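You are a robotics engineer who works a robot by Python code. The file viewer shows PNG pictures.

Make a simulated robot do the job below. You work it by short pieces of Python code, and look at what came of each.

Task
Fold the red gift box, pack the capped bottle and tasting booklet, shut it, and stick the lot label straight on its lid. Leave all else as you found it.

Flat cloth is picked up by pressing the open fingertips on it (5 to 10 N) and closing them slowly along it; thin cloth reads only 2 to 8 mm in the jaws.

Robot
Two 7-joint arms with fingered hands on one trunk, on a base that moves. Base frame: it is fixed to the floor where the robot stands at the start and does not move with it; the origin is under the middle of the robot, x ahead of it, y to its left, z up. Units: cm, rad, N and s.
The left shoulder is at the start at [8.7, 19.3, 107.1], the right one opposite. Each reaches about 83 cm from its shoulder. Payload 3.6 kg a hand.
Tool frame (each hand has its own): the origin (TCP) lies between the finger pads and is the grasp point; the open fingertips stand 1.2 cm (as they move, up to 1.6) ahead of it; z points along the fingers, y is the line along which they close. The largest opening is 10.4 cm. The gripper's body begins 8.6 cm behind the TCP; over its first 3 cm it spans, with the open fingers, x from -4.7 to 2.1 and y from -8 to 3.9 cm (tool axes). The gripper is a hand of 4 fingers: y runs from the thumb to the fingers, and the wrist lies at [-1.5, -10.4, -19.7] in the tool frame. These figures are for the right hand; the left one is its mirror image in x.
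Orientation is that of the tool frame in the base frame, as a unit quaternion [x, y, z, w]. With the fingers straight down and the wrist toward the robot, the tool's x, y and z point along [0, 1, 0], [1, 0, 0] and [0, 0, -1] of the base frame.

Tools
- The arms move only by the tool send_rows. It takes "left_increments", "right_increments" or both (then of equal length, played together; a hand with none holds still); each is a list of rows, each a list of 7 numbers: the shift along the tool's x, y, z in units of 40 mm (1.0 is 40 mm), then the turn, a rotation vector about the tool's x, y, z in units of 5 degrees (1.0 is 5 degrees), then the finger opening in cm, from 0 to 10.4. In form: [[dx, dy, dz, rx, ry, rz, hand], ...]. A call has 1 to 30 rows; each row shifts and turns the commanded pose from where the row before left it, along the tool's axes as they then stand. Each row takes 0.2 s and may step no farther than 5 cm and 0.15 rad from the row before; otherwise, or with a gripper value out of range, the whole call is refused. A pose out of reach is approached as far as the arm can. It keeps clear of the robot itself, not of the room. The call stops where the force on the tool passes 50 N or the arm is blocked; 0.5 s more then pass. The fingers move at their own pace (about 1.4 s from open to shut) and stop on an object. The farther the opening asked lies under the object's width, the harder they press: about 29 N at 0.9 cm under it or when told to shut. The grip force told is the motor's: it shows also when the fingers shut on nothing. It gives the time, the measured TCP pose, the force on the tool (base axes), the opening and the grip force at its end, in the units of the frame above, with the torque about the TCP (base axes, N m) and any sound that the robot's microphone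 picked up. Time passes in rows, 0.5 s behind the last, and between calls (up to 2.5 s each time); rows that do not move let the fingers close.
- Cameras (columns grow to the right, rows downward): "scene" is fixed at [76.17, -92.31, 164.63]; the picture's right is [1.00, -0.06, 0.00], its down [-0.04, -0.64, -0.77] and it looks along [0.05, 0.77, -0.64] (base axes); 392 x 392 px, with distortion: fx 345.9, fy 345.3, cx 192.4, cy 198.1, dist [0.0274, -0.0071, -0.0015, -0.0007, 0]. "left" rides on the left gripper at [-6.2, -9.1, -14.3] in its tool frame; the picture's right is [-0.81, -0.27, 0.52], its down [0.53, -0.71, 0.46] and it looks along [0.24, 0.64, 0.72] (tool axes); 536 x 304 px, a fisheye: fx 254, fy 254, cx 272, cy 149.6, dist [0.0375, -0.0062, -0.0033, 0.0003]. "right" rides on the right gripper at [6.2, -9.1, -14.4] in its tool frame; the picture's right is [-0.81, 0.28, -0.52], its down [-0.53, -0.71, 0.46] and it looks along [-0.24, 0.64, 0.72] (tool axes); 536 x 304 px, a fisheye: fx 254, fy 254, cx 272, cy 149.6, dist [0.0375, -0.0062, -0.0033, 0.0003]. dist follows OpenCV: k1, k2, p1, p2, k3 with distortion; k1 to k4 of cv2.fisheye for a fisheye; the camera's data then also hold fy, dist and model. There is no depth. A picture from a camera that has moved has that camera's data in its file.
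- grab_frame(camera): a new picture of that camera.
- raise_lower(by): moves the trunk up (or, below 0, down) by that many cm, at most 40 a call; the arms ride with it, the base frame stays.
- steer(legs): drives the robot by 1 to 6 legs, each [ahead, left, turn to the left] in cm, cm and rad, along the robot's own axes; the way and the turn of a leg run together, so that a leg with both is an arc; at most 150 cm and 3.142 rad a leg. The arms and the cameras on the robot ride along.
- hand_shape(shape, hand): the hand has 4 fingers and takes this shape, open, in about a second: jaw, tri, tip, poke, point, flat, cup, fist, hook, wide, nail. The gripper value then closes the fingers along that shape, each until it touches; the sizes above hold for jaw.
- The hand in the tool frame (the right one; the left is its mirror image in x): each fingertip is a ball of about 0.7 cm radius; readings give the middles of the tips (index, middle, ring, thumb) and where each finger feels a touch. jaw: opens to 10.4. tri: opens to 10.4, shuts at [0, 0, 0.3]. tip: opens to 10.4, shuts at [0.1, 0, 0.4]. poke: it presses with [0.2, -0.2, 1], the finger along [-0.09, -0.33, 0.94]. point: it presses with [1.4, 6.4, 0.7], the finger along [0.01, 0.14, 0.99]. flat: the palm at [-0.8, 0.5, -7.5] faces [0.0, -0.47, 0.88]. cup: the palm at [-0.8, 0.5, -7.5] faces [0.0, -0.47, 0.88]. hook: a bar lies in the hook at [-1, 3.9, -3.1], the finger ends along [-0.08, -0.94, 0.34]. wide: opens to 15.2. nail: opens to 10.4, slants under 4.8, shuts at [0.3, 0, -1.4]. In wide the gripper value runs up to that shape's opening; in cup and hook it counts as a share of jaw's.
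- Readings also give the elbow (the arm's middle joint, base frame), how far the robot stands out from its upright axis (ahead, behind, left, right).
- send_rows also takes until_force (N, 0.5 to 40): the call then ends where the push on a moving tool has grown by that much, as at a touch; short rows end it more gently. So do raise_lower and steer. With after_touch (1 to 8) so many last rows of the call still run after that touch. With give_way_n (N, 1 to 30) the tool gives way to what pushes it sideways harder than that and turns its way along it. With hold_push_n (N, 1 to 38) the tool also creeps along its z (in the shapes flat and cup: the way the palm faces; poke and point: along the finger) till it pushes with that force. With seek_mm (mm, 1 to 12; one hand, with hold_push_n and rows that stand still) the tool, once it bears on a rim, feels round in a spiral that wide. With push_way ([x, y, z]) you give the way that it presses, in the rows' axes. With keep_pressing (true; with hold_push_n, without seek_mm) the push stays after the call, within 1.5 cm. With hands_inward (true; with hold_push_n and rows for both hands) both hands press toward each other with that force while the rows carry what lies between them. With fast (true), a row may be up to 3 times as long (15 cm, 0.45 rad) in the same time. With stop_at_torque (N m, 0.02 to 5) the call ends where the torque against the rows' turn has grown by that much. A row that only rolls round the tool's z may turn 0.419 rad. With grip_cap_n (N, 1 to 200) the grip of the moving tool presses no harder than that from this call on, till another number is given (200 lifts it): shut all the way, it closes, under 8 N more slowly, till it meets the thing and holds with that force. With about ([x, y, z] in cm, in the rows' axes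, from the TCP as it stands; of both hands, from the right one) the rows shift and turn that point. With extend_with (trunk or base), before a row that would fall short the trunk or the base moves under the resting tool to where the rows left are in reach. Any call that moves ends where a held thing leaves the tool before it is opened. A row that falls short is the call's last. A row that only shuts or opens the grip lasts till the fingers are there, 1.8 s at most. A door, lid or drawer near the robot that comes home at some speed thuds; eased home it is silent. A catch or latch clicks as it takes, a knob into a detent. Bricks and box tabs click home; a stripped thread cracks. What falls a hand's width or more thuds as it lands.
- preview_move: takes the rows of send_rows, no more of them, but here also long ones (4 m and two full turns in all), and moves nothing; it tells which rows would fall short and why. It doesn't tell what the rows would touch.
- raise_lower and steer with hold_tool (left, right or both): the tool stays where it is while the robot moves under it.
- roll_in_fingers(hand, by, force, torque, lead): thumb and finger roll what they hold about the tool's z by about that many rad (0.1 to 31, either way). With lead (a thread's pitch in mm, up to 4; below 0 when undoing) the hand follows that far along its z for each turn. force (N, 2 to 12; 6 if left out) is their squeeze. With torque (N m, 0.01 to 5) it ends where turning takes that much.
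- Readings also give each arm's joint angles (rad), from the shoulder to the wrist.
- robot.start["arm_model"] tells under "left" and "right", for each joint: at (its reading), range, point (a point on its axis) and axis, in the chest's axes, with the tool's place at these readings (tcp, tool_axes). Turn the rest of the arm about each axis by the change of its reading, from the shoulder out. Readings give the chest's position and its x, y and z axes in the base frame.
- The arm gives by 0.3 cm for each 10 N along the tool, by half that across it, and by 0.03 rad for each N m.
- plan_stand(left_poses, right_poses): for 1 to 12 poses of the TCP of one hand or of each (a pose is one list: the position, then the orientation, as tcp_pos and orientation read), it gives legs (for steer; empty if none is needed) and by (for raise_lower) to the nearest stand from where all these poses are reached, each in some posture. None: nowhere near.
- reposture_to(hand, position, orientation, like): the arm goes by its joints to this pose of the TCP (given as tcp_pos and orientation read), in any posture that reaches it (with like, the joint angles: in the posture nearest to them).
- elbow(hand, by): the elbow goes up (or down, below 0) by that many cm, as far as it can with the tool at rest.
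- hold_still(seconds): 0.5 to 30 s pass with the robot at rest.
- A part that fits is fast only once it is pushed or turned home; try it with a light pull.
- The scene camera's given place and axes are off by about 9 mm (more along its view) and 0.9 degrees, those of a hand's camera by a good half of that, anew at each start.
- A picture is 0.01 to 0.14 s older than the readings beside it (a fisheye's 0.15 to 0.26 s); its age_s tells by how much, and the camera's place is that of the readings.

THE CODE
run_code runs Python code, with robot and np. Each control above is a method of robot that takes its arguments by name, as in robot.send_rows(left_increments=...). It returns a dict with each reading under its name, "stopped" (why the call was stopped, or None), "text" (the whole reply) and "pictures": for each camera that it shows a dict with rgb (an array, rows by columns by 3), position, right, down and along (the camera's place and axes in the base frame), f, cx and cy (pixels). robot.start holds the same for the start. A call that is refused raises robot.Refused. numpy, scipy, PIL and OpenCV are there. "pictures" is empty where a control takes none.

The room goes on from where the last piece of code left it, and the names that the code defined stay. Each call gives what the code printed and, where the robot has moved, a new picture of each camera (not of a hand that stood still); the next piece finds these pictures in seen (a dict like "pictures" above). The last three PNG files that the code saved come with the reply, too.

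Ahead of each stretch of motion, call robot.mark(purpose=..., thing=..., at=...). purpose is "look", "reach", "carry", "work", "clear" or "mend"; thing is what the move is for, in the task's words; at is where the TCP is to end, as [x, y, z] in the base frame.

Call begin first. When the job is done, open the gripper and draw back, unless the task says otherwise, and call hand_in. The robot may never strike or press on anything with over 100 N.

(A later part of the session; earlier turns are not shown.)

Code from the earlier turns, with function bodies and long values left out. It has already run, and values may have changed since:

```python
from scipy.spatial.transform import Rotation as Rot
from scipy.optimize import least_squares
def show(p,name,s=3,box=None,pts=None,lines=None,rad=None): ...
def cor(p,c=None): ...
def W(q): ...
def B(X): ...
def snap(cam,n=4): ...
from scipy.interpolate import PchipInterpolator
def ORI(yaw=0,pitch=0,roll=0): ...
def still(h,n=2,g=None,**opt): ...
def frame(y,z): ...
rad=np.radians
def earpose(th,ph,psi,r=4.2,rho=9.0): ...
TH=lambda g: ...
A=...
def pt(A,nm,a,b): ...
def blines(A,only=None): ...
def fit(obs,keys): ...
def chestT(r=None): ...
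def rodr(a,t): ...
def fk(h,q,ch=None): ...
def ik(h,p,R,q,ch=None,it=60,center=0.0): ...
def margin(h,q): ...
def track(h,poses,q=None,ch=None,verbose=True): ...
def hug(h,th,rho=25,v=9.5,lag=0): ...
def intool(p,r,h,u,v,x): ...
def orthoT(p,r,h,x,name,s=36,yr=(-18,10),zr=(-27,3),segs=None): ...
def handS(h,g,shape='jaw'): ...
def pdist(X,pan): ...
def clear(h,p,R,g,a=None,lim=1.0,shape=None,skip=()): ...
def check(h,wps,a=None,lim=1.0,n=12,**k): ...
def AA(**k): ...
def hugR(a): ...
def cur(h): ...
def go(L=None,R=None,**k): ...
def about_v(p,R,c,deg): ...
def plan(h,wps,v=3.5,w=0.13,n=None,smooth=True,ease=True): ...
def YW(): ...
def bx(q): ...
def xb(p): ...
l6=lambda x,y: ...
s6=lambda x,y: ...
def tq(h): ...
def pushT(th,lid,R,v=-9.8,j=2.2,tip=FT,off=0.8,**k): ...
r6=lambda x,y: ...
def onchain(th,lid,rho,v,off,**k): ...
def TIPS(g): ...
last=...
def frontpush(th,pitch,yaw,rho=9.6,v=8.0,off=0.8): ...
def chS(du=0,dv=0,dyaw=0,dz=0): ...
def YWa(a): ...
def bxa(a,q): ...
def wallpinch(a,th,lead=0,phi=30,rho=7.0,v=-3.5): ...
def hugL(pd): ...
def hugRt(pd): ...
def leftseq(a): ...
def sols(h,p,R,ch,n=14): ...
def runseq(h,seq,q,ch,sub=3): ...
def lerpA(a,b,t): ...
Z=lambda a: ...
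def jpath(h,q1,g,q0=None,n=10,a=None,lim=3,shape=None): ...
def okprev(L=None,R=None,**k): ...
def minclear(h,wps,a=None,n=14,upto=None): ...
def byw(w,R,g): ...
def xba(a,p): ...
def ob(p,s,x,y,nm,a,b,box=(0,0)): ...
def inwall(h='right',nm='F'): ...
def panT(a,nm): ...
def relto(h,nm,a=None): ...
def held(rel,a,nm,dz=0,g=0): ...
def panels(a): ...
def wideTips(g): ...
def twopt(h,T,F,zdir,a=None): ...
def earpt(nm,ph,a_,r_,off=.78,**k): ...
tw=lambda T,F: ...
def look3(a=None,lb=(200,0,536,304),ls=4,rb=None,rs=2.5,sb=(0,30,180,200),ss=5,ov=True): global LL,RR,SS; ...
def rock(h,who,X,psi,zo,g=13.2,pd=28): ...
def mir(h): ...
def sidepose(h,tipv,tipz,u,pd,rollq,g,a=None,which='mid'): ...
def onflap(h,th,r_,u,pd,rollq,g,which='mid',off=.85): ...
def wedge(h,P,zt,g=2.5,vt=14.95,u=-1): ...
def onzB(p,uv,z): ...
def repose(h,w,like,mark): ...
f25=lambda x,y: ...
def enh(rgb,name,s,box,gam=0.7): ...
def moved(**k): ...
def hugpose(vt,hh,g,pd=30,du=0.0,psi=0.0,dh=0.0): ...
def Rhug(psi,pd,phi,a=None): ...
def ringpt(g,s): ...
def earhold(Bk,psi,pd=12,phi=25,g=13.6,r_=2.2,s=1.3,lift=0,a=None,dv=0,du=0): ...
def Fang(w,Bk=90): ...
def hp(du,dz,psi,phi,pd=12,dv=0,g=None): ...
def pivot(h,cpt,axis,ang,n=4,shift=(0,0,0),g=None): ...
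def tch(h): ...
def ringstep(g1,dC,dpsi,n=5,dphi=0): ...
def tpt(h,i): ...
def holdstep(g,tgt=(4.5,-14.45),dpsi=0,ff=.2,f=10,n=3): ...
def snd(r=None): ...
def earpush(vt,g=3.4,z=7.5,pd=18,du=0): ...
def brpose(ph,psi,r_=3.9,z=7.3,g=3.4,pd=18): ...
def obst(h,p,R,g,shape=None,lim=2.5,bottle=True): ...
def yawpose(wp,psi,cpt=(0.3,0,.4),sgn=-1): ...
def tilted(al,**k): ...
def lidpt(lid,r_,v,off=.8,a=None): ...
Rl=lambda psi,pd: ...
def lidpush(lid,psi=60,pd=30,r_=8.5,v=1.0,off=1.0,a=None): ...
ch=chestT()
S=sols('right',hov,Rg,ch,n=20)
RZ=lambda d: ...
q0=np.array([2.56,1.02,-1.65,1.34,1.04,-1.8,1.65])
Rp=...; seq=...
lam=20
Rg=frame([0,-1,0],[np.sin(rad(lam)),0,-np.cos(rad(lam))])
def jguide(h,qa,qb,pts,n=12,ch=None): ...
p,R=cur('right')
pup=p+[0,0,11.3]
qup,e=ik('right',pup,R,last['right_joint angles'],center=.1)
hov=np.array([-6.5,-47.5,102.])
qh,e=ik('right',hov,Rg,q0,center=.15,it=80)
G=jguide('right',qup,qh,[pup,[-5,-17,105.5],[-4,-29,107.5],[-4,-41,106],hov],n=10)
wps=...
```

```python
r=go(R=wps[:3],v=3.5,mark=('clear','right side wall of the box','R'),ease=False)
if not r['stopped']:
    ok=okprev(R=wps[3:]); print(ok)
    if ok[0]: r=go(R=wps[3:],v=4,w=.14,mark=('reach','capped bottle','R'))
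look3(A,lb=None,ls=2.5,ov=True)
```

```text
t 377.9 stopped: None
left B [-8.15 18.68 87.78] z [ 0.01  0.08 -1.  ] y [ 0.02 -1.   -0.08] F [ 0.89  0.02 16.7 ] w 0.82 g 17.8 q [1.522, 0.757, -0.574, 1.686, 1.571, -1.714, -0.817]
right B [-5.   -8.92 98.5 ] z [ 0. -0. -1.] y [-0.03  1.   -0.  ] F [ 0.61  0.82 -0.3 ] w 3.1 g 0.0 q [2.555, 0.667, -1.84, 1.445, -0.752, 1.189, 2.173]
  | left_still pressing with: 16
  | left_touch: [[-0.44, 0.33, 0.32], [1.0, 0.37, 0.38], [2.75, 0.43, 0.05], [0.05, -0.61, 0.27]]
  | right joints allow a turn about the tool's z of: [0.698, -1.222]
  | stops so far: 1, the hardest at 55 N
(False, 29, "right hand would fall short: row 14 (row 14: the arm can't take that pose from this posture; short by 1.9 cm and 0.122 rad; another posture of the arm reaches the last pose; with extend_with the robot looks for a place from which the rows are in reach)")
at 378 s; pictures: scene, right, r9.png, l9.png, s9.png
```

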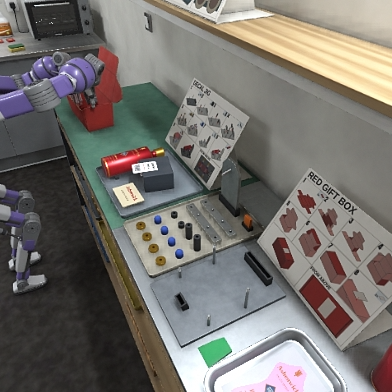

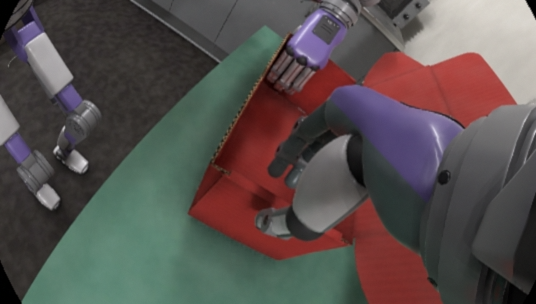

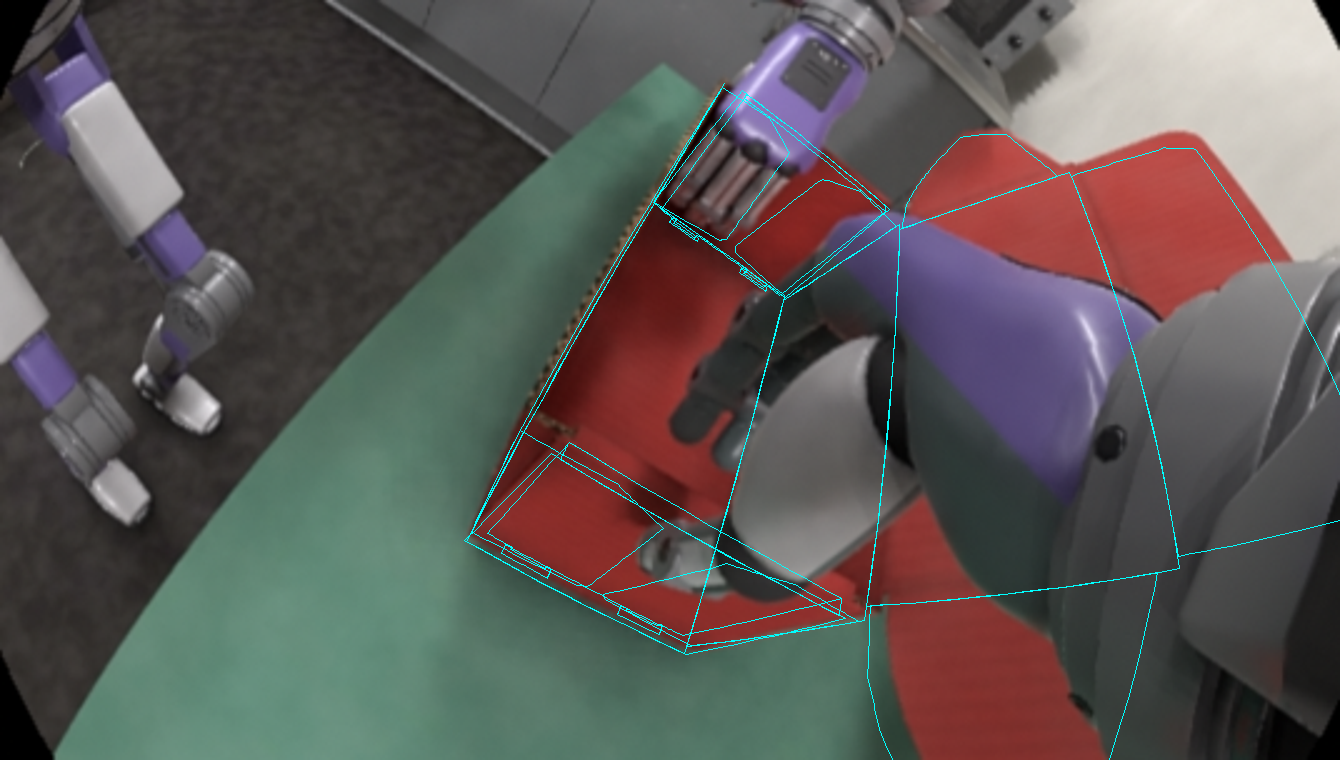

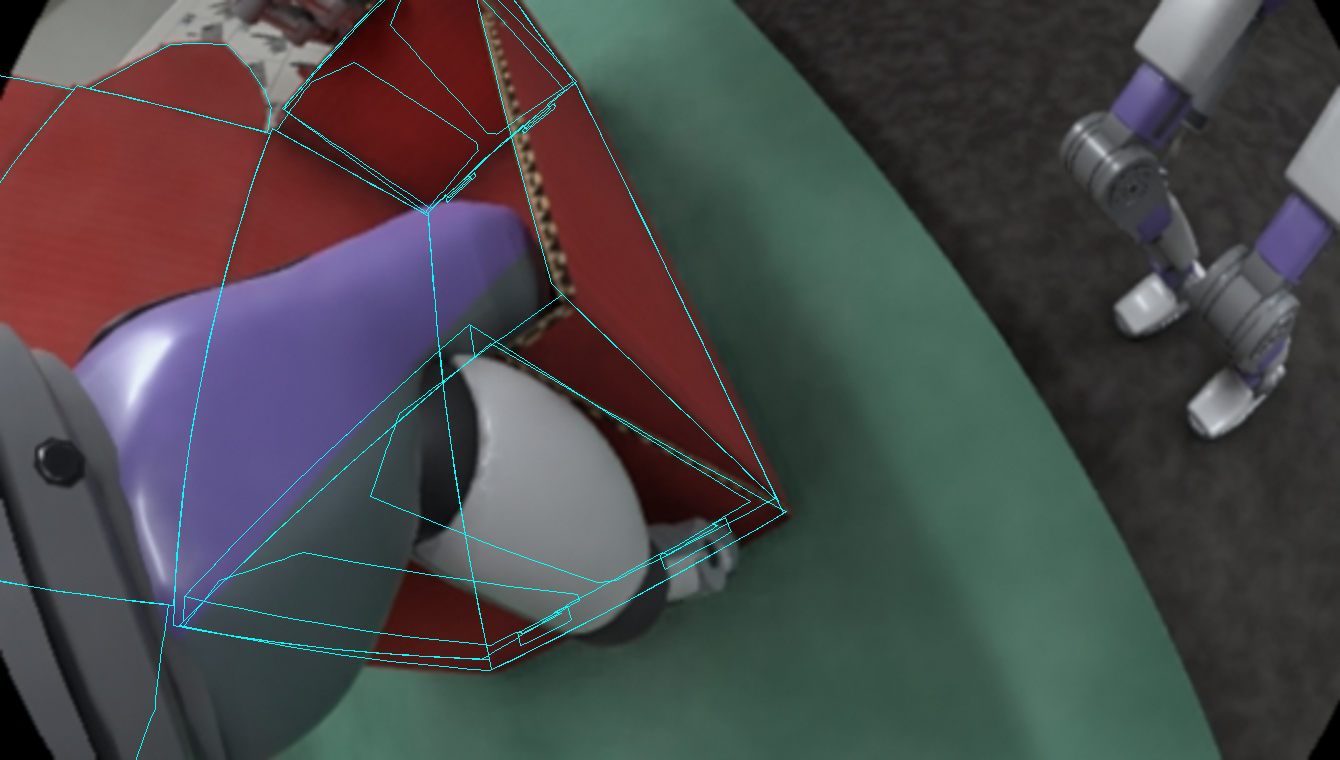

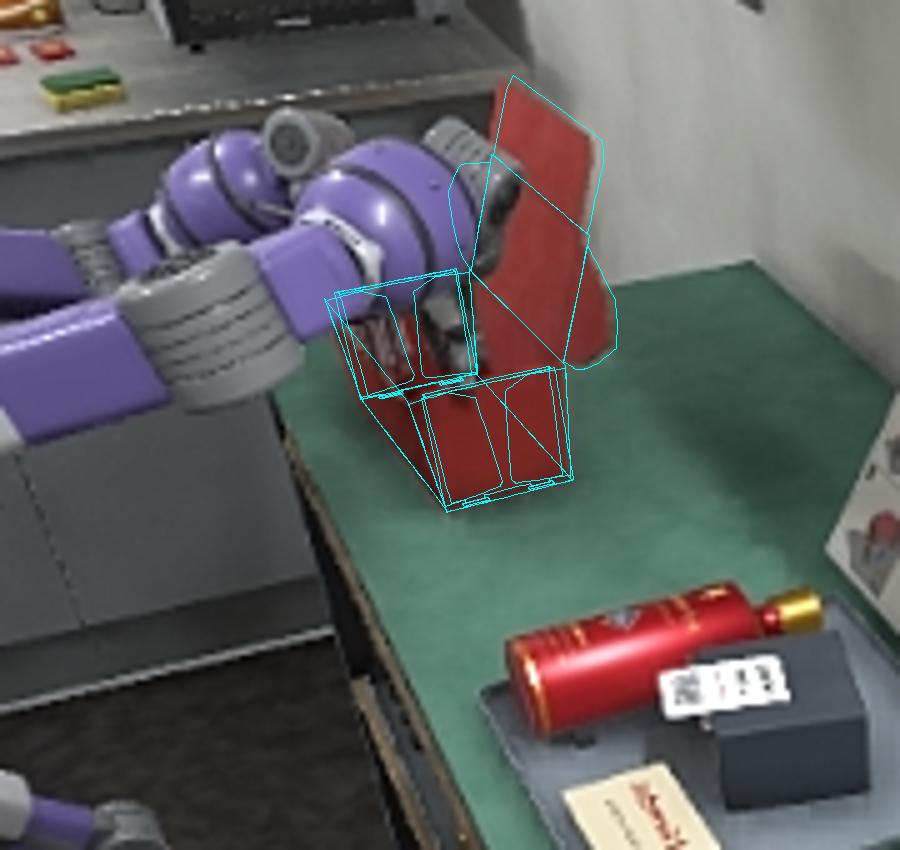

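```python
for k in (5,6,7):
    print(k,G[k][0]); jpath('right',G[k][2],3,a=A,n=8)
```

```text
5 [ -3.97 -34.14 107.18]
0.0 [-4.97 -8.95 98.42] z [ 0. -0. -1.] el [-26.5  -36.44 116.73] wr [ -3.22 -19.3  118.17] {'FR:indextip': 2.0, 'FR:thumbtip': 2.4, 'FR:middletip': 2.5, 'oR:thumbtip': 1.7, 'oR:indextip': 2.1, 'oR:middletip': 2.1, 'oR:ringtip': 2.4, 'sR:indextip': 1.6, 'sR:middletip': 1.6, 'sR:thumbtip': 1.7, 'sR:ringtip': 1.9, 'iR:indextip': 1.6, 'iR:middletip': 1.6, 'iR:ringtip': 1.9, 'iR:thumbtip': 2.2}
0.1 [ -4.46  -7.47 100.02] z [ 0.05  0.25 -0.97] el [-28.37 -39.56 114.94] wr [ -4.89 -22.69 116.41] {'FR:thumbtip': 2.5, 'oR:thumbtip': 1.8, 'sR:thumbtip': 1.8, 'iR:thumbtip': 2.0}
0.2 [ -3.52  -7.45 102.54] z [ 0.13  0.46 -0.88] el [-30.7  -42.36 113.22] wr [ -6.98 -25.83 114.8 ] {}
0.4 [ -2.31  -9.09 105.31] z [ 0.24  0.61 -0.76] el [-33.45 -44.81 111.64] wr [ -9.47 -28.68 113.38] {}
0.5 [ -1.12 -12.34 107.71] z [ 0.37  0.68 -0.64] el [-36.57 -46.85 110.25] wr [-12.29 -31.19 112.17] {}
0.6 [ -0.32 -16.94 109.26] z [ 0.51  0.67 -0.54] el [-40.01 -48.46 109.11] wr [-15.41 -33.33 111.16] {}
0.8 [ -0.29 -22.45 109.67] z [ 0.64  0.61 -0.48] el [-43.68 -49.61 108.26] wr [-18.75 -35.05 110.37] {}
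0.9 [ -1.37 -28.37 108.88] z [ 0.74  0.49 -0.46] el [-47.53 -50.29 107.73] wr [-22.26 -36.31 109.79] {}
1.0 [ -3.79 -34.2  107.03] z [ 0.79  0.35 -0.5 ] el [-51.45 -50.47 107.53] wr [-25.84 -37.09 109.41] {}
6 [ -3.98 -39.06 106.44]
0.0 [-4.97 -8.95 98.42] z [ 0. -0. -1.] el [-26.5  -36.44 116.73] wr [ -3.22 -19.3  118.17] {'FR:indextip': 2.0, 'FR:thumbtip': 2.4, 'FR:middletip': 2.5, 'oR:thumbtip': 1.7, 'oR:indextip': 2.1, 'oR:middletip': 2.1, 'oR:ringtip': 2.4, 'sR:indextip': 1.6, 'sR:middletip': 1.6, 'sR:thumbtip': 1.7, 'sR:ringtip': 1.9, 'iR:indextip': 1.6, 'iR:middletip': 1.6, 'iR:ringtip': 1.9, 'iR:thumbtip': 2.2}
0.1 [ -3.94  -6.64 100.95] z [ 0.07  0.29 -0.95] el [-28.32 -39.47 115.03] wr [ -4.92 -22.5  116.7 ] {'oR:thumbtip': 2.7, 'sR:thumbtip': 2.6, 'iR:thumbtip': 2.6}
0.2 [ -2.32  -6.45 104.6 ] z [ 0.18  0.52 -0.84] el [-30.56 -42.2  113.39] wr [ -7.01 -25.48 115.38] {}
0.4 [ -0.39  -8.64 108.31] z [ 0.32  0.65 -0.69] el [-33.21 -44.6  111.88] wr [ -9.46 -28.2  114.24] {}
0.5 [  1.38 -13.02 111.12] z [ 0.47  0.69 -0.55] el [-36.2  -46.63 110.54] wr [-12.23 -30.63 113.28] {}
0.6 [  2.42 -19.02 112.39] z [ 0.62  0.63 -0.46] el [-39.5  -48.25 109.41] wr [-15.27 -32.7  112.49] {}
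0.8 [  2.15 -25.89 111.87] z [ 0.74  0.51 -0.43] el [-43.03 -49.44 108.55] wr [-18.53 -34.38 111.89] {}
0.9 [  0.17 -32.83 109.68] z [ 0.81  0.35 -0.47] el [-46.74 -50.19 107.98] wr [-21.95 -35.63 111.44] {}
1.0 [ -3.8  -39.12 106.28] z [ 0.81  0.18 -0.56] el [-50.54 -50.47 107.72] wr [-25.46 -36.42 111.15] {}
7 [ -4.12 -42.64 105.47]
0.0 [-4.97 -8.95 98.42] z [ 0. -0. -1.] el [-26.5  -36.44 116.73] wr [ -3.22 -19.3  118.17] {'FR:indextip': 2.0, 'FR:thumbtip': 2.4, 'FR:middletip': 2.5, 'oR:thumbtip': 1.7, 'oR:indextip': 2.1, 'oR:middletip': 2.1, 'oR:ringtip': 2.4, 'sR:indextip': 1.6, 'sR:middletip': 1.6, 'sR:thumbtip': 1.7, 'sR:ringtip': 1.9, 'iR:indextip': 1.6, 'iR:middletip': 1.6, 'iR:ringtip': 1.9, 'iR:thumbtip': 2.2}
0.1 [ -3.23  -5.68 102.08] z [ 0.1   0.33 -0.94] el [-28.13 -39.19 115.21] wr [ -4.83 -22.12 117.15] {}
0.2 [ -0.77  -5.34 107.03] z [ 0.23  0.57 -0.79] el [-30.12 -41.71 113.74] wr [ -6.75 -24.81 116.27] {}
0.4 [  2.    -8.2  111.71] z [ 0.4   0.68 -0.62] el [-32.44 -43.96 112.36] wr [ -8.97 -27.31 115.54] {}
0.5 [  4.38 -13.81 114.8 ] z [ 0.57  0.67 -0.47] el [-35.07 -45.91 111.12] wr [-11.46 -29.6  114.95] {}
0.6 [  5.57 -21.19 115.51] z [ 0.72  0.57 -0.4 ] el [-37.96 -47.55 110.04] wr [-14.19 -31.62 114.48] {}
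0.8 [  4.85 -29.16 113.76] z [ 0.81  0.4  -0.42] el [-41.07 -48.83 109.17] wr [-17.13 -33.33 114.13] {}
0.9 [  1.73 -36.61 110.05] z [ 0.83  0.22 -0.52] el [-44.35 -49.76 108.53] wr [-20.22 -34.68 113.89] {}
1.0 [ -3.94 -42.7  105.32] z [ 0.74  0.05 -0.67] el [-47.75 -50.3  108.13] wr [-23.42 -35.65 113.74] {}
at 378 s; pictures: none, as the robot has not moved
```

```python
r=repose('right',G[6],G[6][2],('reach','capped bottle'))
w2=[(G[7][0],G[7][1],6),(G[8][0],G[8][1],9),(hov,Rg,11)]
ok=okprev(R=w2); print(ok)
if ok[0]: r=go(R=w2,v=4,w=.14,mark=('reach','capped bottle','R'),grip_cap_n=200)
RR=snap('right'); SS=snap('scene'); show(cor(RR),'r9.png',s=2.5); show(cor(SS),'s9.png',s=8,box=(80,110,200,220))
```

```text
t 381.6 stopped: None
left B [-8.02 18.77 87.82] z [ 0.01  0.08 -1.  ] y [ 0.02 -1.   -0.08] F [ 1.64 -1.21 15.3 ] w 0.86 g 18.7 q [1.517, 0.756, -0.571, 1.686, 1.567, -1.716, -0.82]
right B [ -3.98 -39.03 106.44] z [ 0.81  0.19 -0.56] y [ 0.51 -0.7   0.5 ] F [-0.37  0.62  0.1 ] w 3.12 g 0.0 q [2.257, 1.644, -1.518, 2.26, 0.363, -0.932, 2.042]
  | left_still pressing with: 16
  | left_touch: [[-0.61, 0.39, 0.36], [1.04, 0.41, 0.34], [2.67, 0.5, 0.01], [0.07, -0.5, 0.21]]
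  | stops so far: 1, the hardest at 55 N
(True, 10, 'every row is in reach')
t 383.9 stopped: None
left B [-8.03 18.78 87.82] z [ 0.01  0.08 -1.  ] y [ 0.02 -1.   -0.08] F [ 1.32 -0.95 15.4 ] w 0.86 g 18.0 q [1.517, 0.756, -0.571, 1.686, 1.567, -1.716, -0.819]
right B [ -6.45 -47.47 102.16] z [ 0.34 -0.01 -0.94] y [-0.   -1.    0.01] F [0.44 0.46 0.4 ] w 10.87 g 0.0 q [2.33, 1.267, -1.372, 1.777, 0.93, -1.892, 1.96]
  | left_still pressing with: 16
  | left_touch: [[-0.67, 0.43, 0.36], [1.14, 0.35, 0.32], [2.61, 0.42, 0.02], [0.02, -0.56, 0.21]]
  | right joints allow a turn about the tool's z of: [1.571, -4.189]
  | stops so far: 1, the hardest at 55 N
at 384 s; pictures: scene, right, r9.png, s9.png
```

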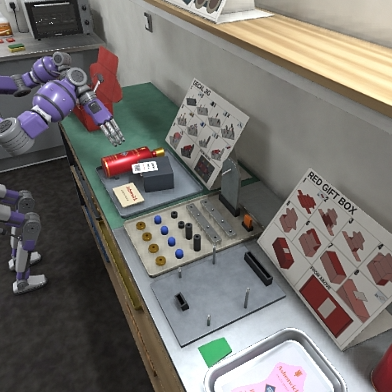

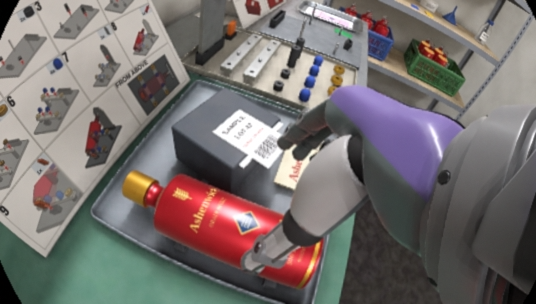

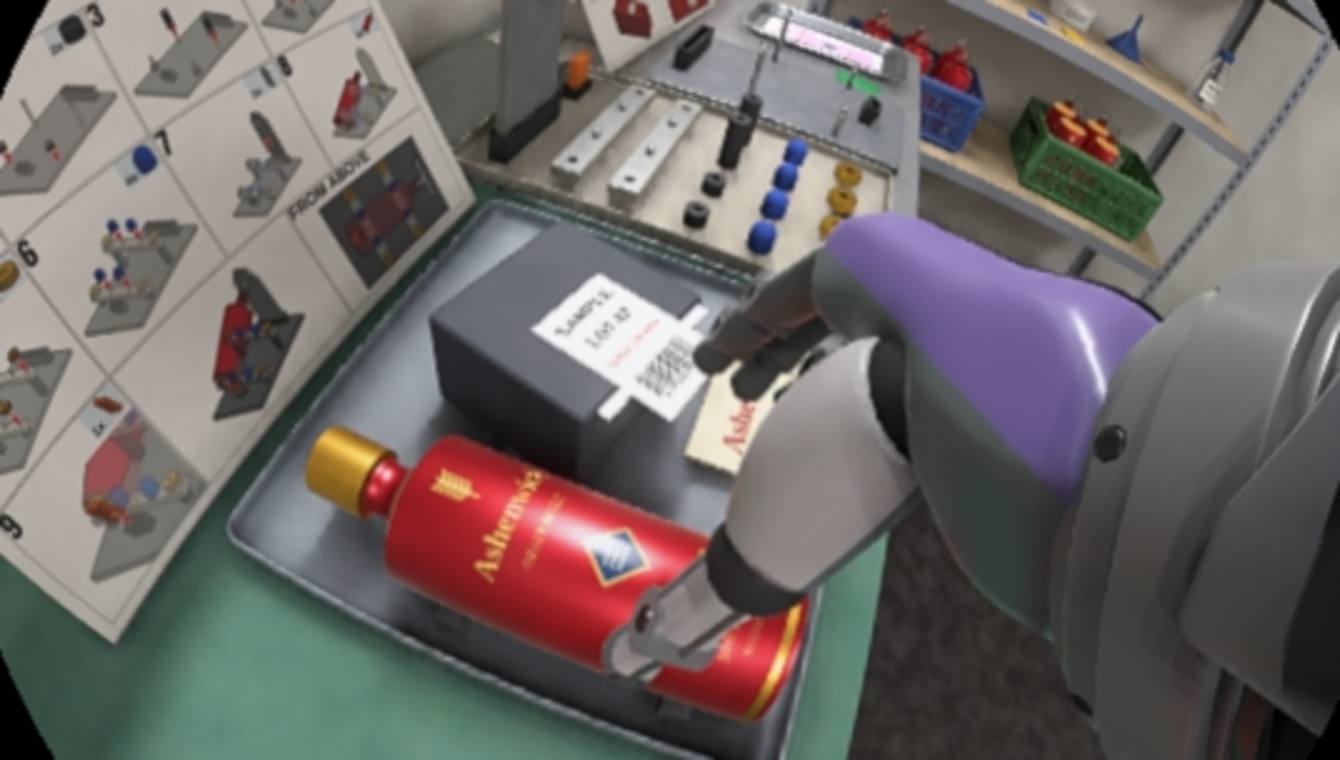

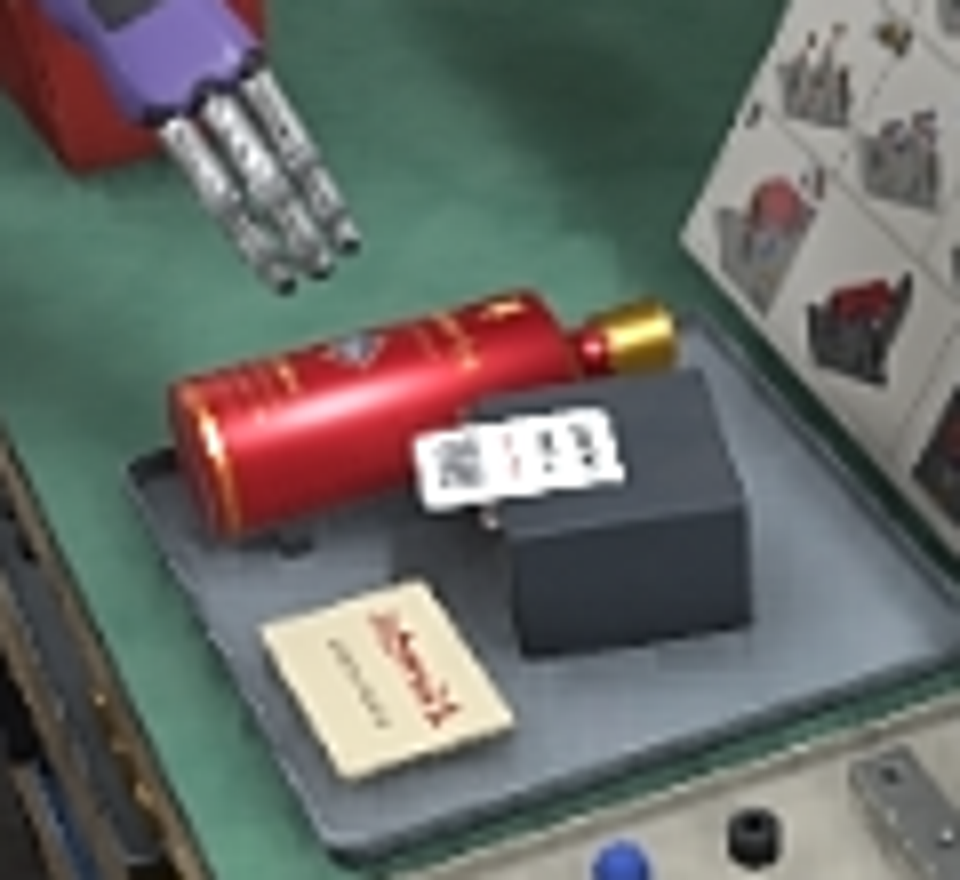

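```python
RB1,SB1=RR,SS
def rayB(pic,s,x,y,box=(0,0)):
    c=cor(pic); uv=((x+.5)/s-.5+box[0],(y+.5)/s-.5+box[1]); o=B(c['position']); X=onzB(c,uv,o[2]-10); d=np.ravel(X)-o; return o,d/np.linalg.norm(d)
rr=lambda x,y: rayB(RB1,2.5,x,y); sr=lambda x,y: rayB(SB1,8,x,y,(80,110))
def tri(*rays):
    M=sum(np.eye(3)-np.outer(d,d) for o,d in rays); b=sum((np.eye(3)-np.outer(d,d))@o for o,d in rays); X=np.linalg.solve(M,b)
    return X,[round(float(np.linalg.norm(np.cross(X-o,d))),2) for o,d in rays]
sil=[rr(*q) for q in[(470,437),(560,471),(640,505),(700,535),(800,595),(400,580),(480,618),(580,663),(680,700),(745,720)]]+[sr(*q) for q in[(180,384),(300,350),(420,318),(520,291),(240,537),(330,513),(410,490)]]
sho=[rr(*q) for q in[(440,440),(410,475),(388,520),(387,560)]]+[sr(*q) for q in[(545,300),(568,335)]]
bas=[rr(*q) for q in[(807,620),(795,665),(768,712)]]+[sr(*q) for q in[(168,400),(175,450),(200,505),(222,535)]]
cape=[rr(*q) for q in[(328,431),(310,455),(307,482)]]+[sr(*q) for q in[(664,305),(678,335),(676,360)]]
caps=[rr(*q) for q in[(350,428),(390,448),(318,495),(352,516)]]+[sr(*q) for q in[(610,312),(650,302)]]
th=np.linspace(0,2*np.pi,720)
def resb(x):
    u0,v0,z0,yaw,r_,Lb,Lt,rc=x; O=np.array([u0,v0,z0]); a=np.array([np.cos(yaw),np.sin(yaw),0]); b=np.array([-a[1],a[0],0]); out=[]
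    def dl(o,d): n=np.cross(d,a); return abs((o-O)@n)/np.linalg.norm(n)
    def dc(o,d,L_,q): C=O+L_*a+q*(np.outer(np.cos(th),b)+np.outer(np.sin(th),[0,0,1])); return np.linalg.norm(np.cross(C-o,d),axis=1).min()
    w=lambda o:1 if o[2]<140 else .5
    return [w(o)*(dl(o,d)-r_) for o,d in sil]+[w(o)*(dl(o,d)-rc) for o,d in caps]+[w(o)*dc(o,d,Lb,r_-.15) for o,d in sho]+[w(o)*dc(o,d,0,r_-.15) for o,d in bas]+[w(o)*dc(o,d,Lt,rc) for o,d in cape]
s=least_squares(resb,[-15,-48.4,89,0,4.1,19.5,24.5,1.7],diff_step=1e-3); print(s.x.round(2),np.round(s.fun,2)); BT=s.x
print('label',tri(rr(600,273),sr(625,482)),tri(rr(532,327),sr(608,408)),tri(rr(671,421),sr(412,437)))
print('booklet',tri(rr(686,453),sr(422,578)))
print('disp',tri(rr(430,320),sr(700,370)),tri(rr(558,222),sr(747,503)))
```

```text
[-13.97 -47.63  89.18  -0.04   3.91  18.83  24.88   1.99] [ 0.18  0.42  0.39  0.1  -0.94  0.01 -0.05 -0.01 -0.08 -0.19 -0.07  0.02  0.07  0.12  0.05  0.06  0.03 -0.14 -0.14  0.09  0.2   0.03  0.02  0.04
  0.05  0.04  0.14  0.11  0.19  0.04  0.1   0.03  0.04  0.17  0.11  0.31  0.13  0.02  0.02  0.15  0.16  0.01]
label (array([  1.76, -64.42,  92.86]), [0.12, 0.12]) (array([  3.54, -58.62,  92.98]), [0.15, 0.15]) (array([ -5.24, -56.05,  92.79]), [0.11, 0.11])
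booklet (array([ -6.6 , -58.59,  86.75]), [0.21, 0.21])
disp (array([  9.07, -57.07,  92.47]), [0.17, 0.17]) (array([  6.09, -68.13,  92.46]), [0.11, 0.11])
at 384 s; pictures: none, as the robot has not moved
```

```python
sil.pop(4)
s=least_squares(resb,BT,diff_step=1e-3,loss='soft_l1',f_scale=.1); print(s.x.round(2),np.round(s.fun,2)); BT=s.x
def botlines(O,a,r_,Lb,Lt,rc):
    a=np.array(a,float); b=np.cross([0,0,1],a); b/=np.linalg.norm(b); c=np.cross(a,b); L=[]; t=np.linspace(0,2*np.pi,25)
    for x,q in((0,r_),(Lb/2,r_),(Lb,r_),(Lt-3.2,rc),(Lt,rc)):
        C=O+x*a+q*(np.outer(np.cos(t),b)+np.outer(np.sin(t),c)); L+=[(W(C[i]),W(C[i+1])) for i in range(24)]
    return L
ln=botlines(BT[:3],[np.cos(BT[3]),np.sin(BT[3]),0],*BT[4:])
show(cor(RB1),'r9.png',s=5,box=(100,130,350,304),lines=ln); show(cor(SB1),'s9.png',s=12,box=(90,135,180,190),lines=ln)
```

```text
[-14.   -47.93  89.24  -0.03   4.02  18.77  24.86   1.96] [ 0.06  0.23  0.13 -0.2  -0.09 -0.08  0.04  0.05  0.   -0.08 -0.01  0.02  0.04 -0.05 -0.02 -0.03 -0.02 -0.06  0.03  0.18 -0.   -0.02  0.09  0.03
  0.09  0.11  0.1   0.19  0.03  0.04  0.03  0.05  0.2   0.16  0.24  0.1   0.01  0.04  0.16  0.18  0.03]
at 384 s; pictures: r9.png, s9.png
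```

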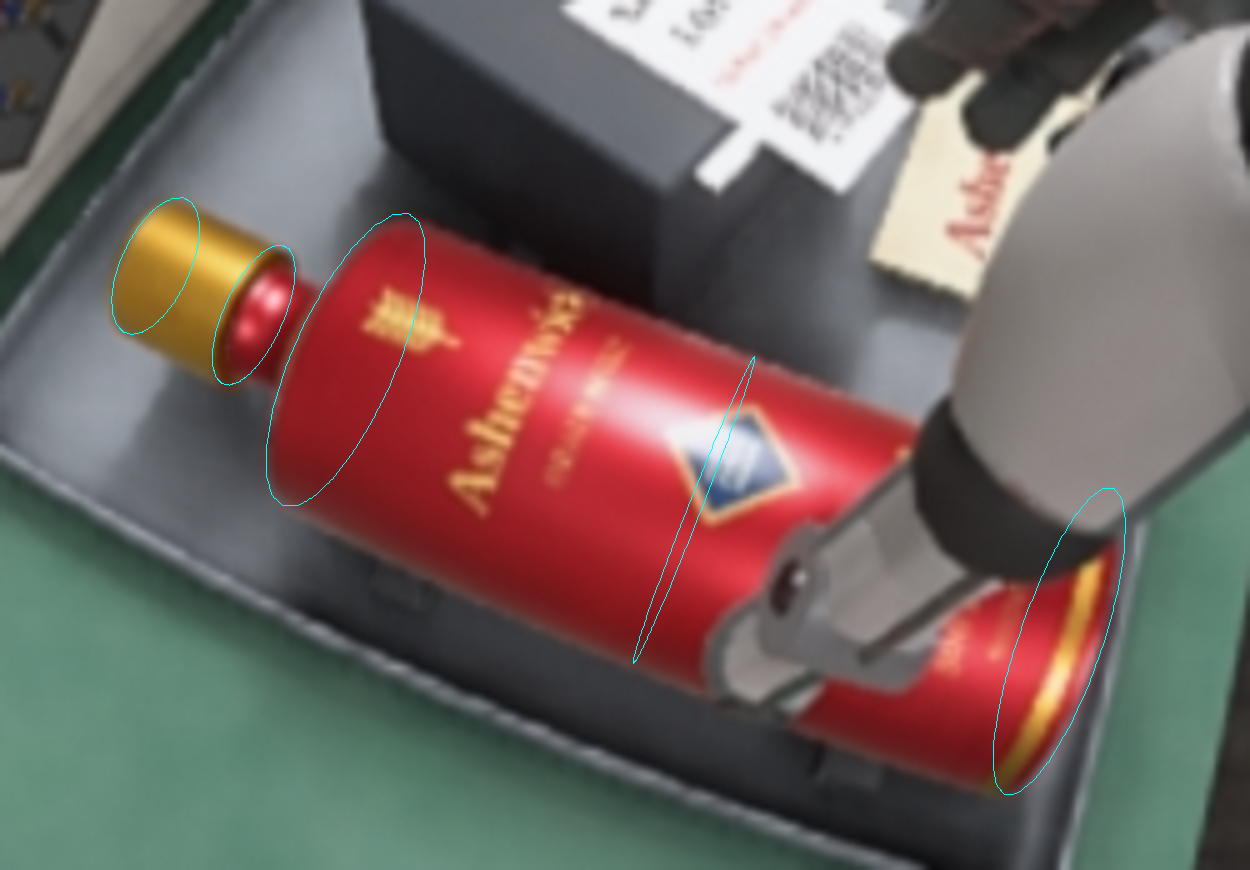

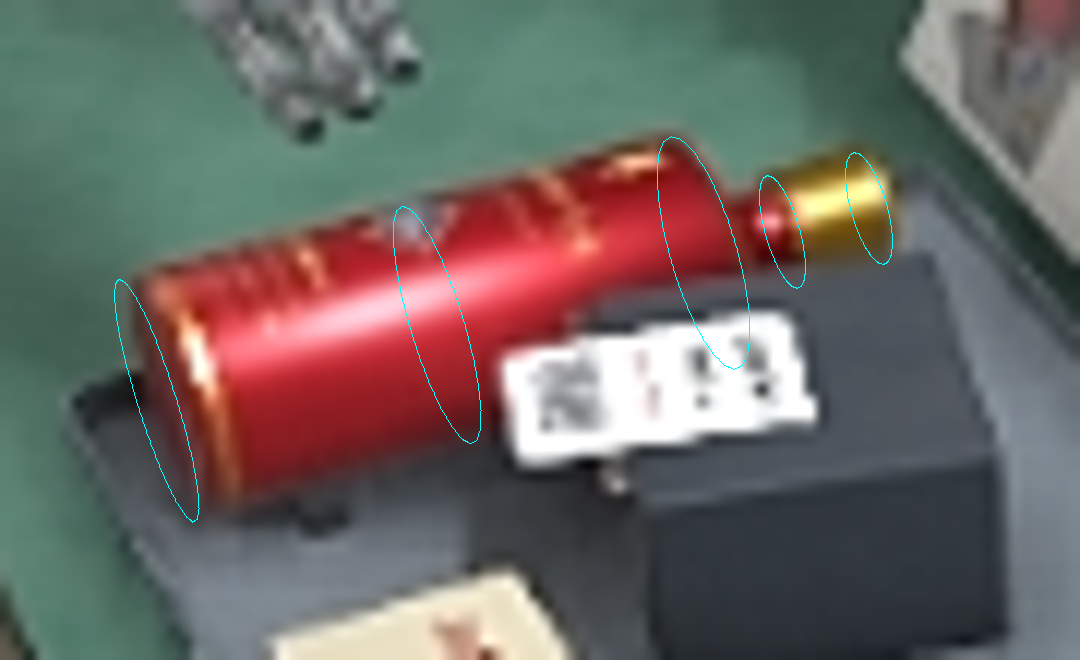

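```python
def onz(o_d,z): o,d=o_d; return o+d*(z-o[2])/d[2]
r5=lambda x,y: rayB(RB1,5,x,y,(100,130))
for nm,q,z in(('disp FL',(662,190),92.5),('strip a',(697,175),92.7),('strip b',(715,190),92.7),('label NL',(842,192),92.8),('label FL',(562,6),92.9),('disp base FL',(657,310),85.4),('disp base BL',(385,140),85.4)): print(nm,onz(r5(*q),z))
yb=np.degrees(BT[3]); lam=20
Rg=RZ(yb)*frame([0,-1,0],[np.sin(rad(lam)),0,-np.cos(rad(lam))])
ab=np.array([np.cos(BT[3]),np.sin(BT[3]),0]); Ob=np.array([-13.85,BT[1],BT[2]])
pg=Ob+9.9*ab+[0,0.1,-0.35]; print(pg)
for g in(9.8,8.0):
    nm,X,r_=handS('right',g,'wide'); X=pg+Rg.apply(X)
    for n_ in('indextip','index','middletip','middle','ringtip','ring','thumbtip','thumb','palm'):
        I=[i for i,k in enumerate(nm) if k==n_]; Y=X[I]; d=Y-Ob; dd=np.linalg.norm(d-np.outer(d@ab,ab),axis=1)-4-r_[I]
        j=(Y[:,1]-r_[I]).argmin(); print(g,n_,'gap to bottle %.2f'%dd.min(),'outermost',(Y[j]-[0,r_[I][j],0]).round(1),'zmin %.1f'%(Y[:,2]-r_[I]).min())
```

```text
disp FL [ -1.14 -54.42  92.5 ]
strip a [ -1.81 -55.06  92.7 ]
strip b [ -2.37 -54.83  92.7 ]
label NL [ -5.33 -56.02  92.8 ]
label FL [  3.45 -58.55  92.9 ]
disp base FL [ -1.33 -55.02  85.4 ]
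disp base BL [  8.85 -57.11  85.4 ]
[ -3.95 -48.07  88.89]
9.8 indextip gap to bottle 0.38 outermost [ -3.4 -54.3  88.8] zmin 88.1
9.8 index gap to bottle 0.68 outermost [ -4.5 -53.3  92.5] zmin 91.7
9.8 middletip gap to bottle 0.85 outermost [ -6.7 -54.8  92.8] zmin 87.4
9.8 middle gap to bottle 1.85 outermost [ -6.7 -54.8  92.8] zmin 92.0
9.8 ringtip gap to bottle 0.21 outermost [ -6.7 -54.4  87.9] zmin 87.2
9.8 ring gap to bottle 0.11 outermost [ -8.  -53.4  91.3] zmin 90.5
9.8 thumbtip gap to bottle 0.73 outermost [ -4.5 -43.6  90.8] zmin 88.0
9.8 thumb gap to bottle 0.61 outermost [ -6.8 -46.8  97.4] zmin 89.9
9.8 palm gap to bottle 1.47 outermost [ -6.4 -50.9  97.3] zmin 94.6
8.0 indextip gap to bottle -0.27 outermost [ -3.4 -53.5  88.8] zmin 88.1
8.0 index gap to bottle 0.35 outermost [ -4.5 -53.   92.4] zmin 91.6
8.0 middletip gap to bottle 0.03 outermost [ -6.6 -54.3  92.6] zmin 87.4
8.0 middle gap to bottle 1.52 outermost [ -6.6 -54.3  92.6] zmin 91.8
8.0 ringtip gap to bottle -0.30 outermost [ -6.7 -53.5  87.9] zmin 87.2
8.0 ring gap to bottle -0.18 outermost [ -8.  -53.1  91.2] zmin 90.4
8.0 thumbtip gap to bottle 0.06 outermost [ -4.5 -44.2  90.7] zmin 88.0
8.0 thumb gap to bottle 0.07 outermost [ -6.8 -46.8  97.4] zmin 89.9
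8.0 palm gap to bottle 1.47 outermost [ -6.4 -50.9  97.3] zmin 94.6
at 384 s; pictures: none, as the robot has not moved
```

```python
pg=np.array([-4.05,-48.08,89.1])
wps=[(pg+[-.3,0.05,6.5],Rg,9.9),(pg+[0,0,3.5],Rg,9.8),(pg,Rg,9.8)]
ok=okprev(R=wps); print(ok)
r=go(R=wps,v=2.5,mark=('reach','capped bottle','R'),until_force=8)
print(tch('right'))
if not r['stopped']:
    r=still('right',1,g=6.8,grip_cap_n=200); print(tch('right'))
RR=snap('right'); show(cor(RR),'r9.png',s=2.5,lines=ln)
```

```text
(True, 6, 'every row is in reach')
t 389.7 stopped: None
left B [-8.06 18.8  87.8 ] z [ 0.01  0.08 -1.  ] y [ 0.02 -1.   -0.08] F [-0.1   0.49 15.6 ] w 0.91 g 18.8 q [1.511, 0.756, -0.572, 1.684, 1.566, -1.714, -0.822]
right B [ -4.21 -48.14  89.02] z [ 0.34 -0.   -0.94] y [-0.03 -1.   -0.01] F [ 0.18 -0.08 -0.3 ] w 9.46 g 0.0 q [2.103, 1.26, -1.517, 1.737, 0.84, -1.614, 2.169]
  | left_still pressing with: 16
  | left_touch: [[-0.58, 0.48, 0.29], [1.05, 0.37, 0.3], [2.65, 0.46, 0.04], [0.14, -0.49, 0.13]]
  | right joints allow a turn about the tool's z of: [1.396, -1.396]
  | stops so far: 1, the hardest at 55 N
[[-2.36, -58.45, 3.73], [-3.99, -58.65, 3.1], [-5.68, -58.6, 2.91], [-2.34, -47.33, 3.73]]
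None
t 391.0 stopped: None
left B [-8.06 18.8  87.8 ] z [ 0.01  0.08 -1.  ] y [ 0.02 -1.   -0.08] F [ 0.33 -0.71 14.9 ] w 0.91 g 18.9 q [1.511, 0.756, -0.572, 1.684, 1.566, -1.714, -0.822]
right B [ -4.16 -48.16  88.96] z [ 0.34 -0.   -0.94] y [-0.03 -1.   -0.01] F [0.06 1.3  0.5 ] w 6.76 g 12.0 q [2.101, 1.26, -1.517, 1.737, 0.84, -1.611, 2.168]
  | left_mean force: [0.03, 0.05, 15.45]
  | left_still pressing with: 16
  | left_touch: [[-0.48, 0.39, 0.28], [1.11, 0.43, 0.29], [2.65, 0.44, 0.12], [0.17, -0.49, 0.26]]
  | right_mean force: [-0.19, 0.66, 0.16]
  | right_touch: [[0.69, 4.2, 0.29], [-1.14, 4.01, 0.33], [-2.71, 3.96, -0.25], [0.1, -3.8, 0.05]]
  | right joints allow a turn about the tool's z of: [1.396, -1.396]
  | stops so far: 1, the hardest at 55 N
right touch [ -2.18 -57.28   3.71]
right touch [ -3.88 -56.99   3.05]
right touch [ -5.54 -56.85   3.06]
right touch [ -2.37 -49.26   3.81]
[[-2.24, -57.71, 3.57], [-3.8, -57.47, 2.99], [-5.54, -57.34, 2.74], [-2.32, -48.83, 3.54]]
None
at 391 s; pictures: scene, right, r9.png
```

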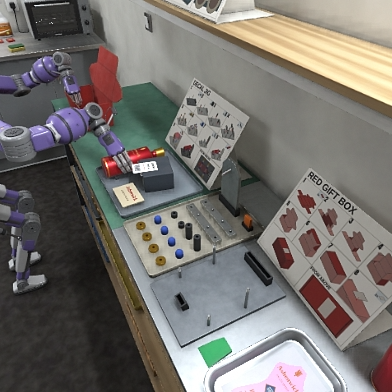

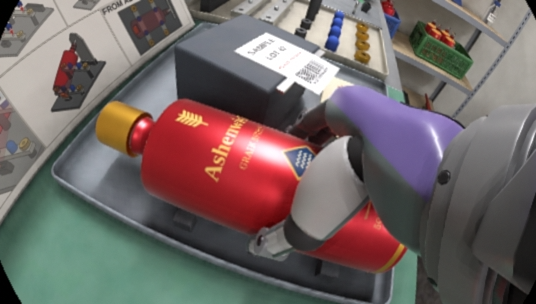

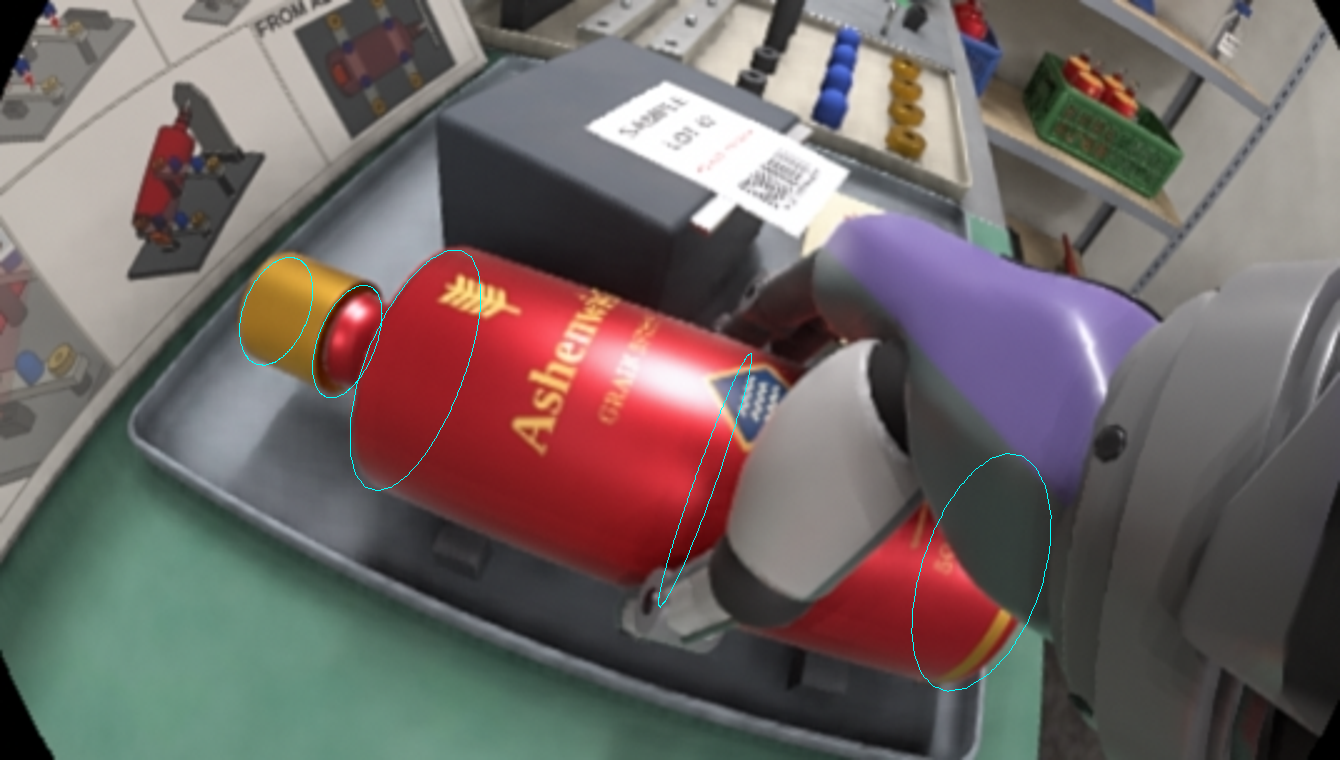

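```python
RB2=RR
r=still('right',2,g=5.2); print(tch('right'))
pR,R_=cur('right'); pL,RL_=cur('left'); RLz=RZ(1.6)*frame([0,-1,0],[0,0,-1])
wl=[(pL+[0,0.1,.7],RL_,3.0,2),(pL+[0,.2,6],RLz,3.0),(pL+[0,.4,11.5],RLz,3.0)]
wr=[(pR+[0,0,1.5],R_,5.2,2),(pR+[0,0,5],R_,5.2),(pR+[-.5,1,9],R_,5.2)]
print(okprev(L=wl,R=wr))
if last['right_grasp_force']>24:
    r=go(L=wl,R=wr,v=2.5,tail=2,mark=('carry','capped bottle','R')); print(tch('right'), last['right_torque'])
look3(A,lb=None,ls=2.5)
```

```text
t 391.9 stopped: None
left B [-8.06 18.8  87.8 ] z [ 0.01  0.08 -1.  ] y [ 0.02 -1.   -0.08] F [ 0.44  0.23 15.1 ] w 0.91 g 19.0 q [1.511, 0.756, -0.572, 1.684, 1.566, -1.714, -0.822]
right B [ -4.14 -48.17  88.93] z [ 0.34 -0.   -0.94] y [-0.02 -1.   -0.01] F [-0.58  1.82 -0.6 ] w 6.55 g 28.8 q [2.101, 1.26, -1.518, 1.737, 0.838, -1.611, 2.169]
  | left_mean force: [0.15, -0.34, 15.52]
  | left_still pressing with: 16
  | left_touch: [[-0.43, 0.31, 0.38], [1.07, 0.42, 0.31], [2.61, 0.41, 0.17], [0.01, -0.54, 0.24]]
  | right_mean force: [-1.06, 1.36, 0.07]
  | right_touch: [[0.55, 4.12, 0.29], [-1.05, 3.92, 0.4], [-2.78, 4.02, -0.2], [-0.05, -3.75, 0.09]]
  | right joints allow a turn about the tool's z of: [1.396, -1.396]
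  | stops so far: 1, the hardest at 55 N
right touch [ -2.28 -57.21   3.65]
right touch [ -3.74 -56.93   3.  ]
right touch [ -5.57 -56.94   2.97]
right touch [ -2.5  -49.32   3.68]
[[-2.3, -57.65, 3.55], [-3.77, -57.49, 2.97], [-5.4, -57.31, 2.8], [-2.32, -48.85, 3.5]]
None
(True, 7, 'every row is in reach')
t 394.9 stopped: None
left B [-8.05 19.15 98.53] z [-0.01  0.   -1.  ] y [ 0.02 -1.   -0.  ] F [ 0.63 -0.07  0.4 ] w 2.98 g 0.0 q [1.806, 0.787, -0.642, 1.58, 1.801, -1.791, -0.733]
right B [ -4.63 -47.04  98.01] z [ 0.34 -0.   -0.94] y [-0.03 -1.   -0.01] F [-0.39 -0.37 -6.1 ] w 6.49 g 28.6 q [2.278, 1.236, -1.438, 1.745, 0.916, -1.817, 2.049]
  | left_mean force: [-0.22, -0.08, 0.03]
  | right_mean force: [-0.21, -0.05, -5.92]
  | right_touch: [[0.42, 4.17, 0.3], [-1.12, 4.01, 0.33], [-2.73, 3.95, -0.24], [0.05, -3.84, 0.06]]
  | left joints allow a turn about the tool's z of: [2.094, -4.014]
  | right joints allow a turn about the tool's z of: [1.396, -4.363]
  | stops so far: 1, the hardest at 55 N
right touch [ -2.86 -56.11  12.67]
right touch [ -4.28 -55.87  12.12]
right touch [ -5.98 -55.72  12.11]
right touch [ -2.87 -48.09  12.83]
[[-2.77, -56.51, 12.62], [-4.24, -56.34, 12.05], [-5.87, -56.16, 11.88], [-2.77, -47.8, 12.56]]
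None [-0.03, 0.03, -0.03]
at 395 s; pictures: scene, right, left, r9.png, l9.png, s9.png
```

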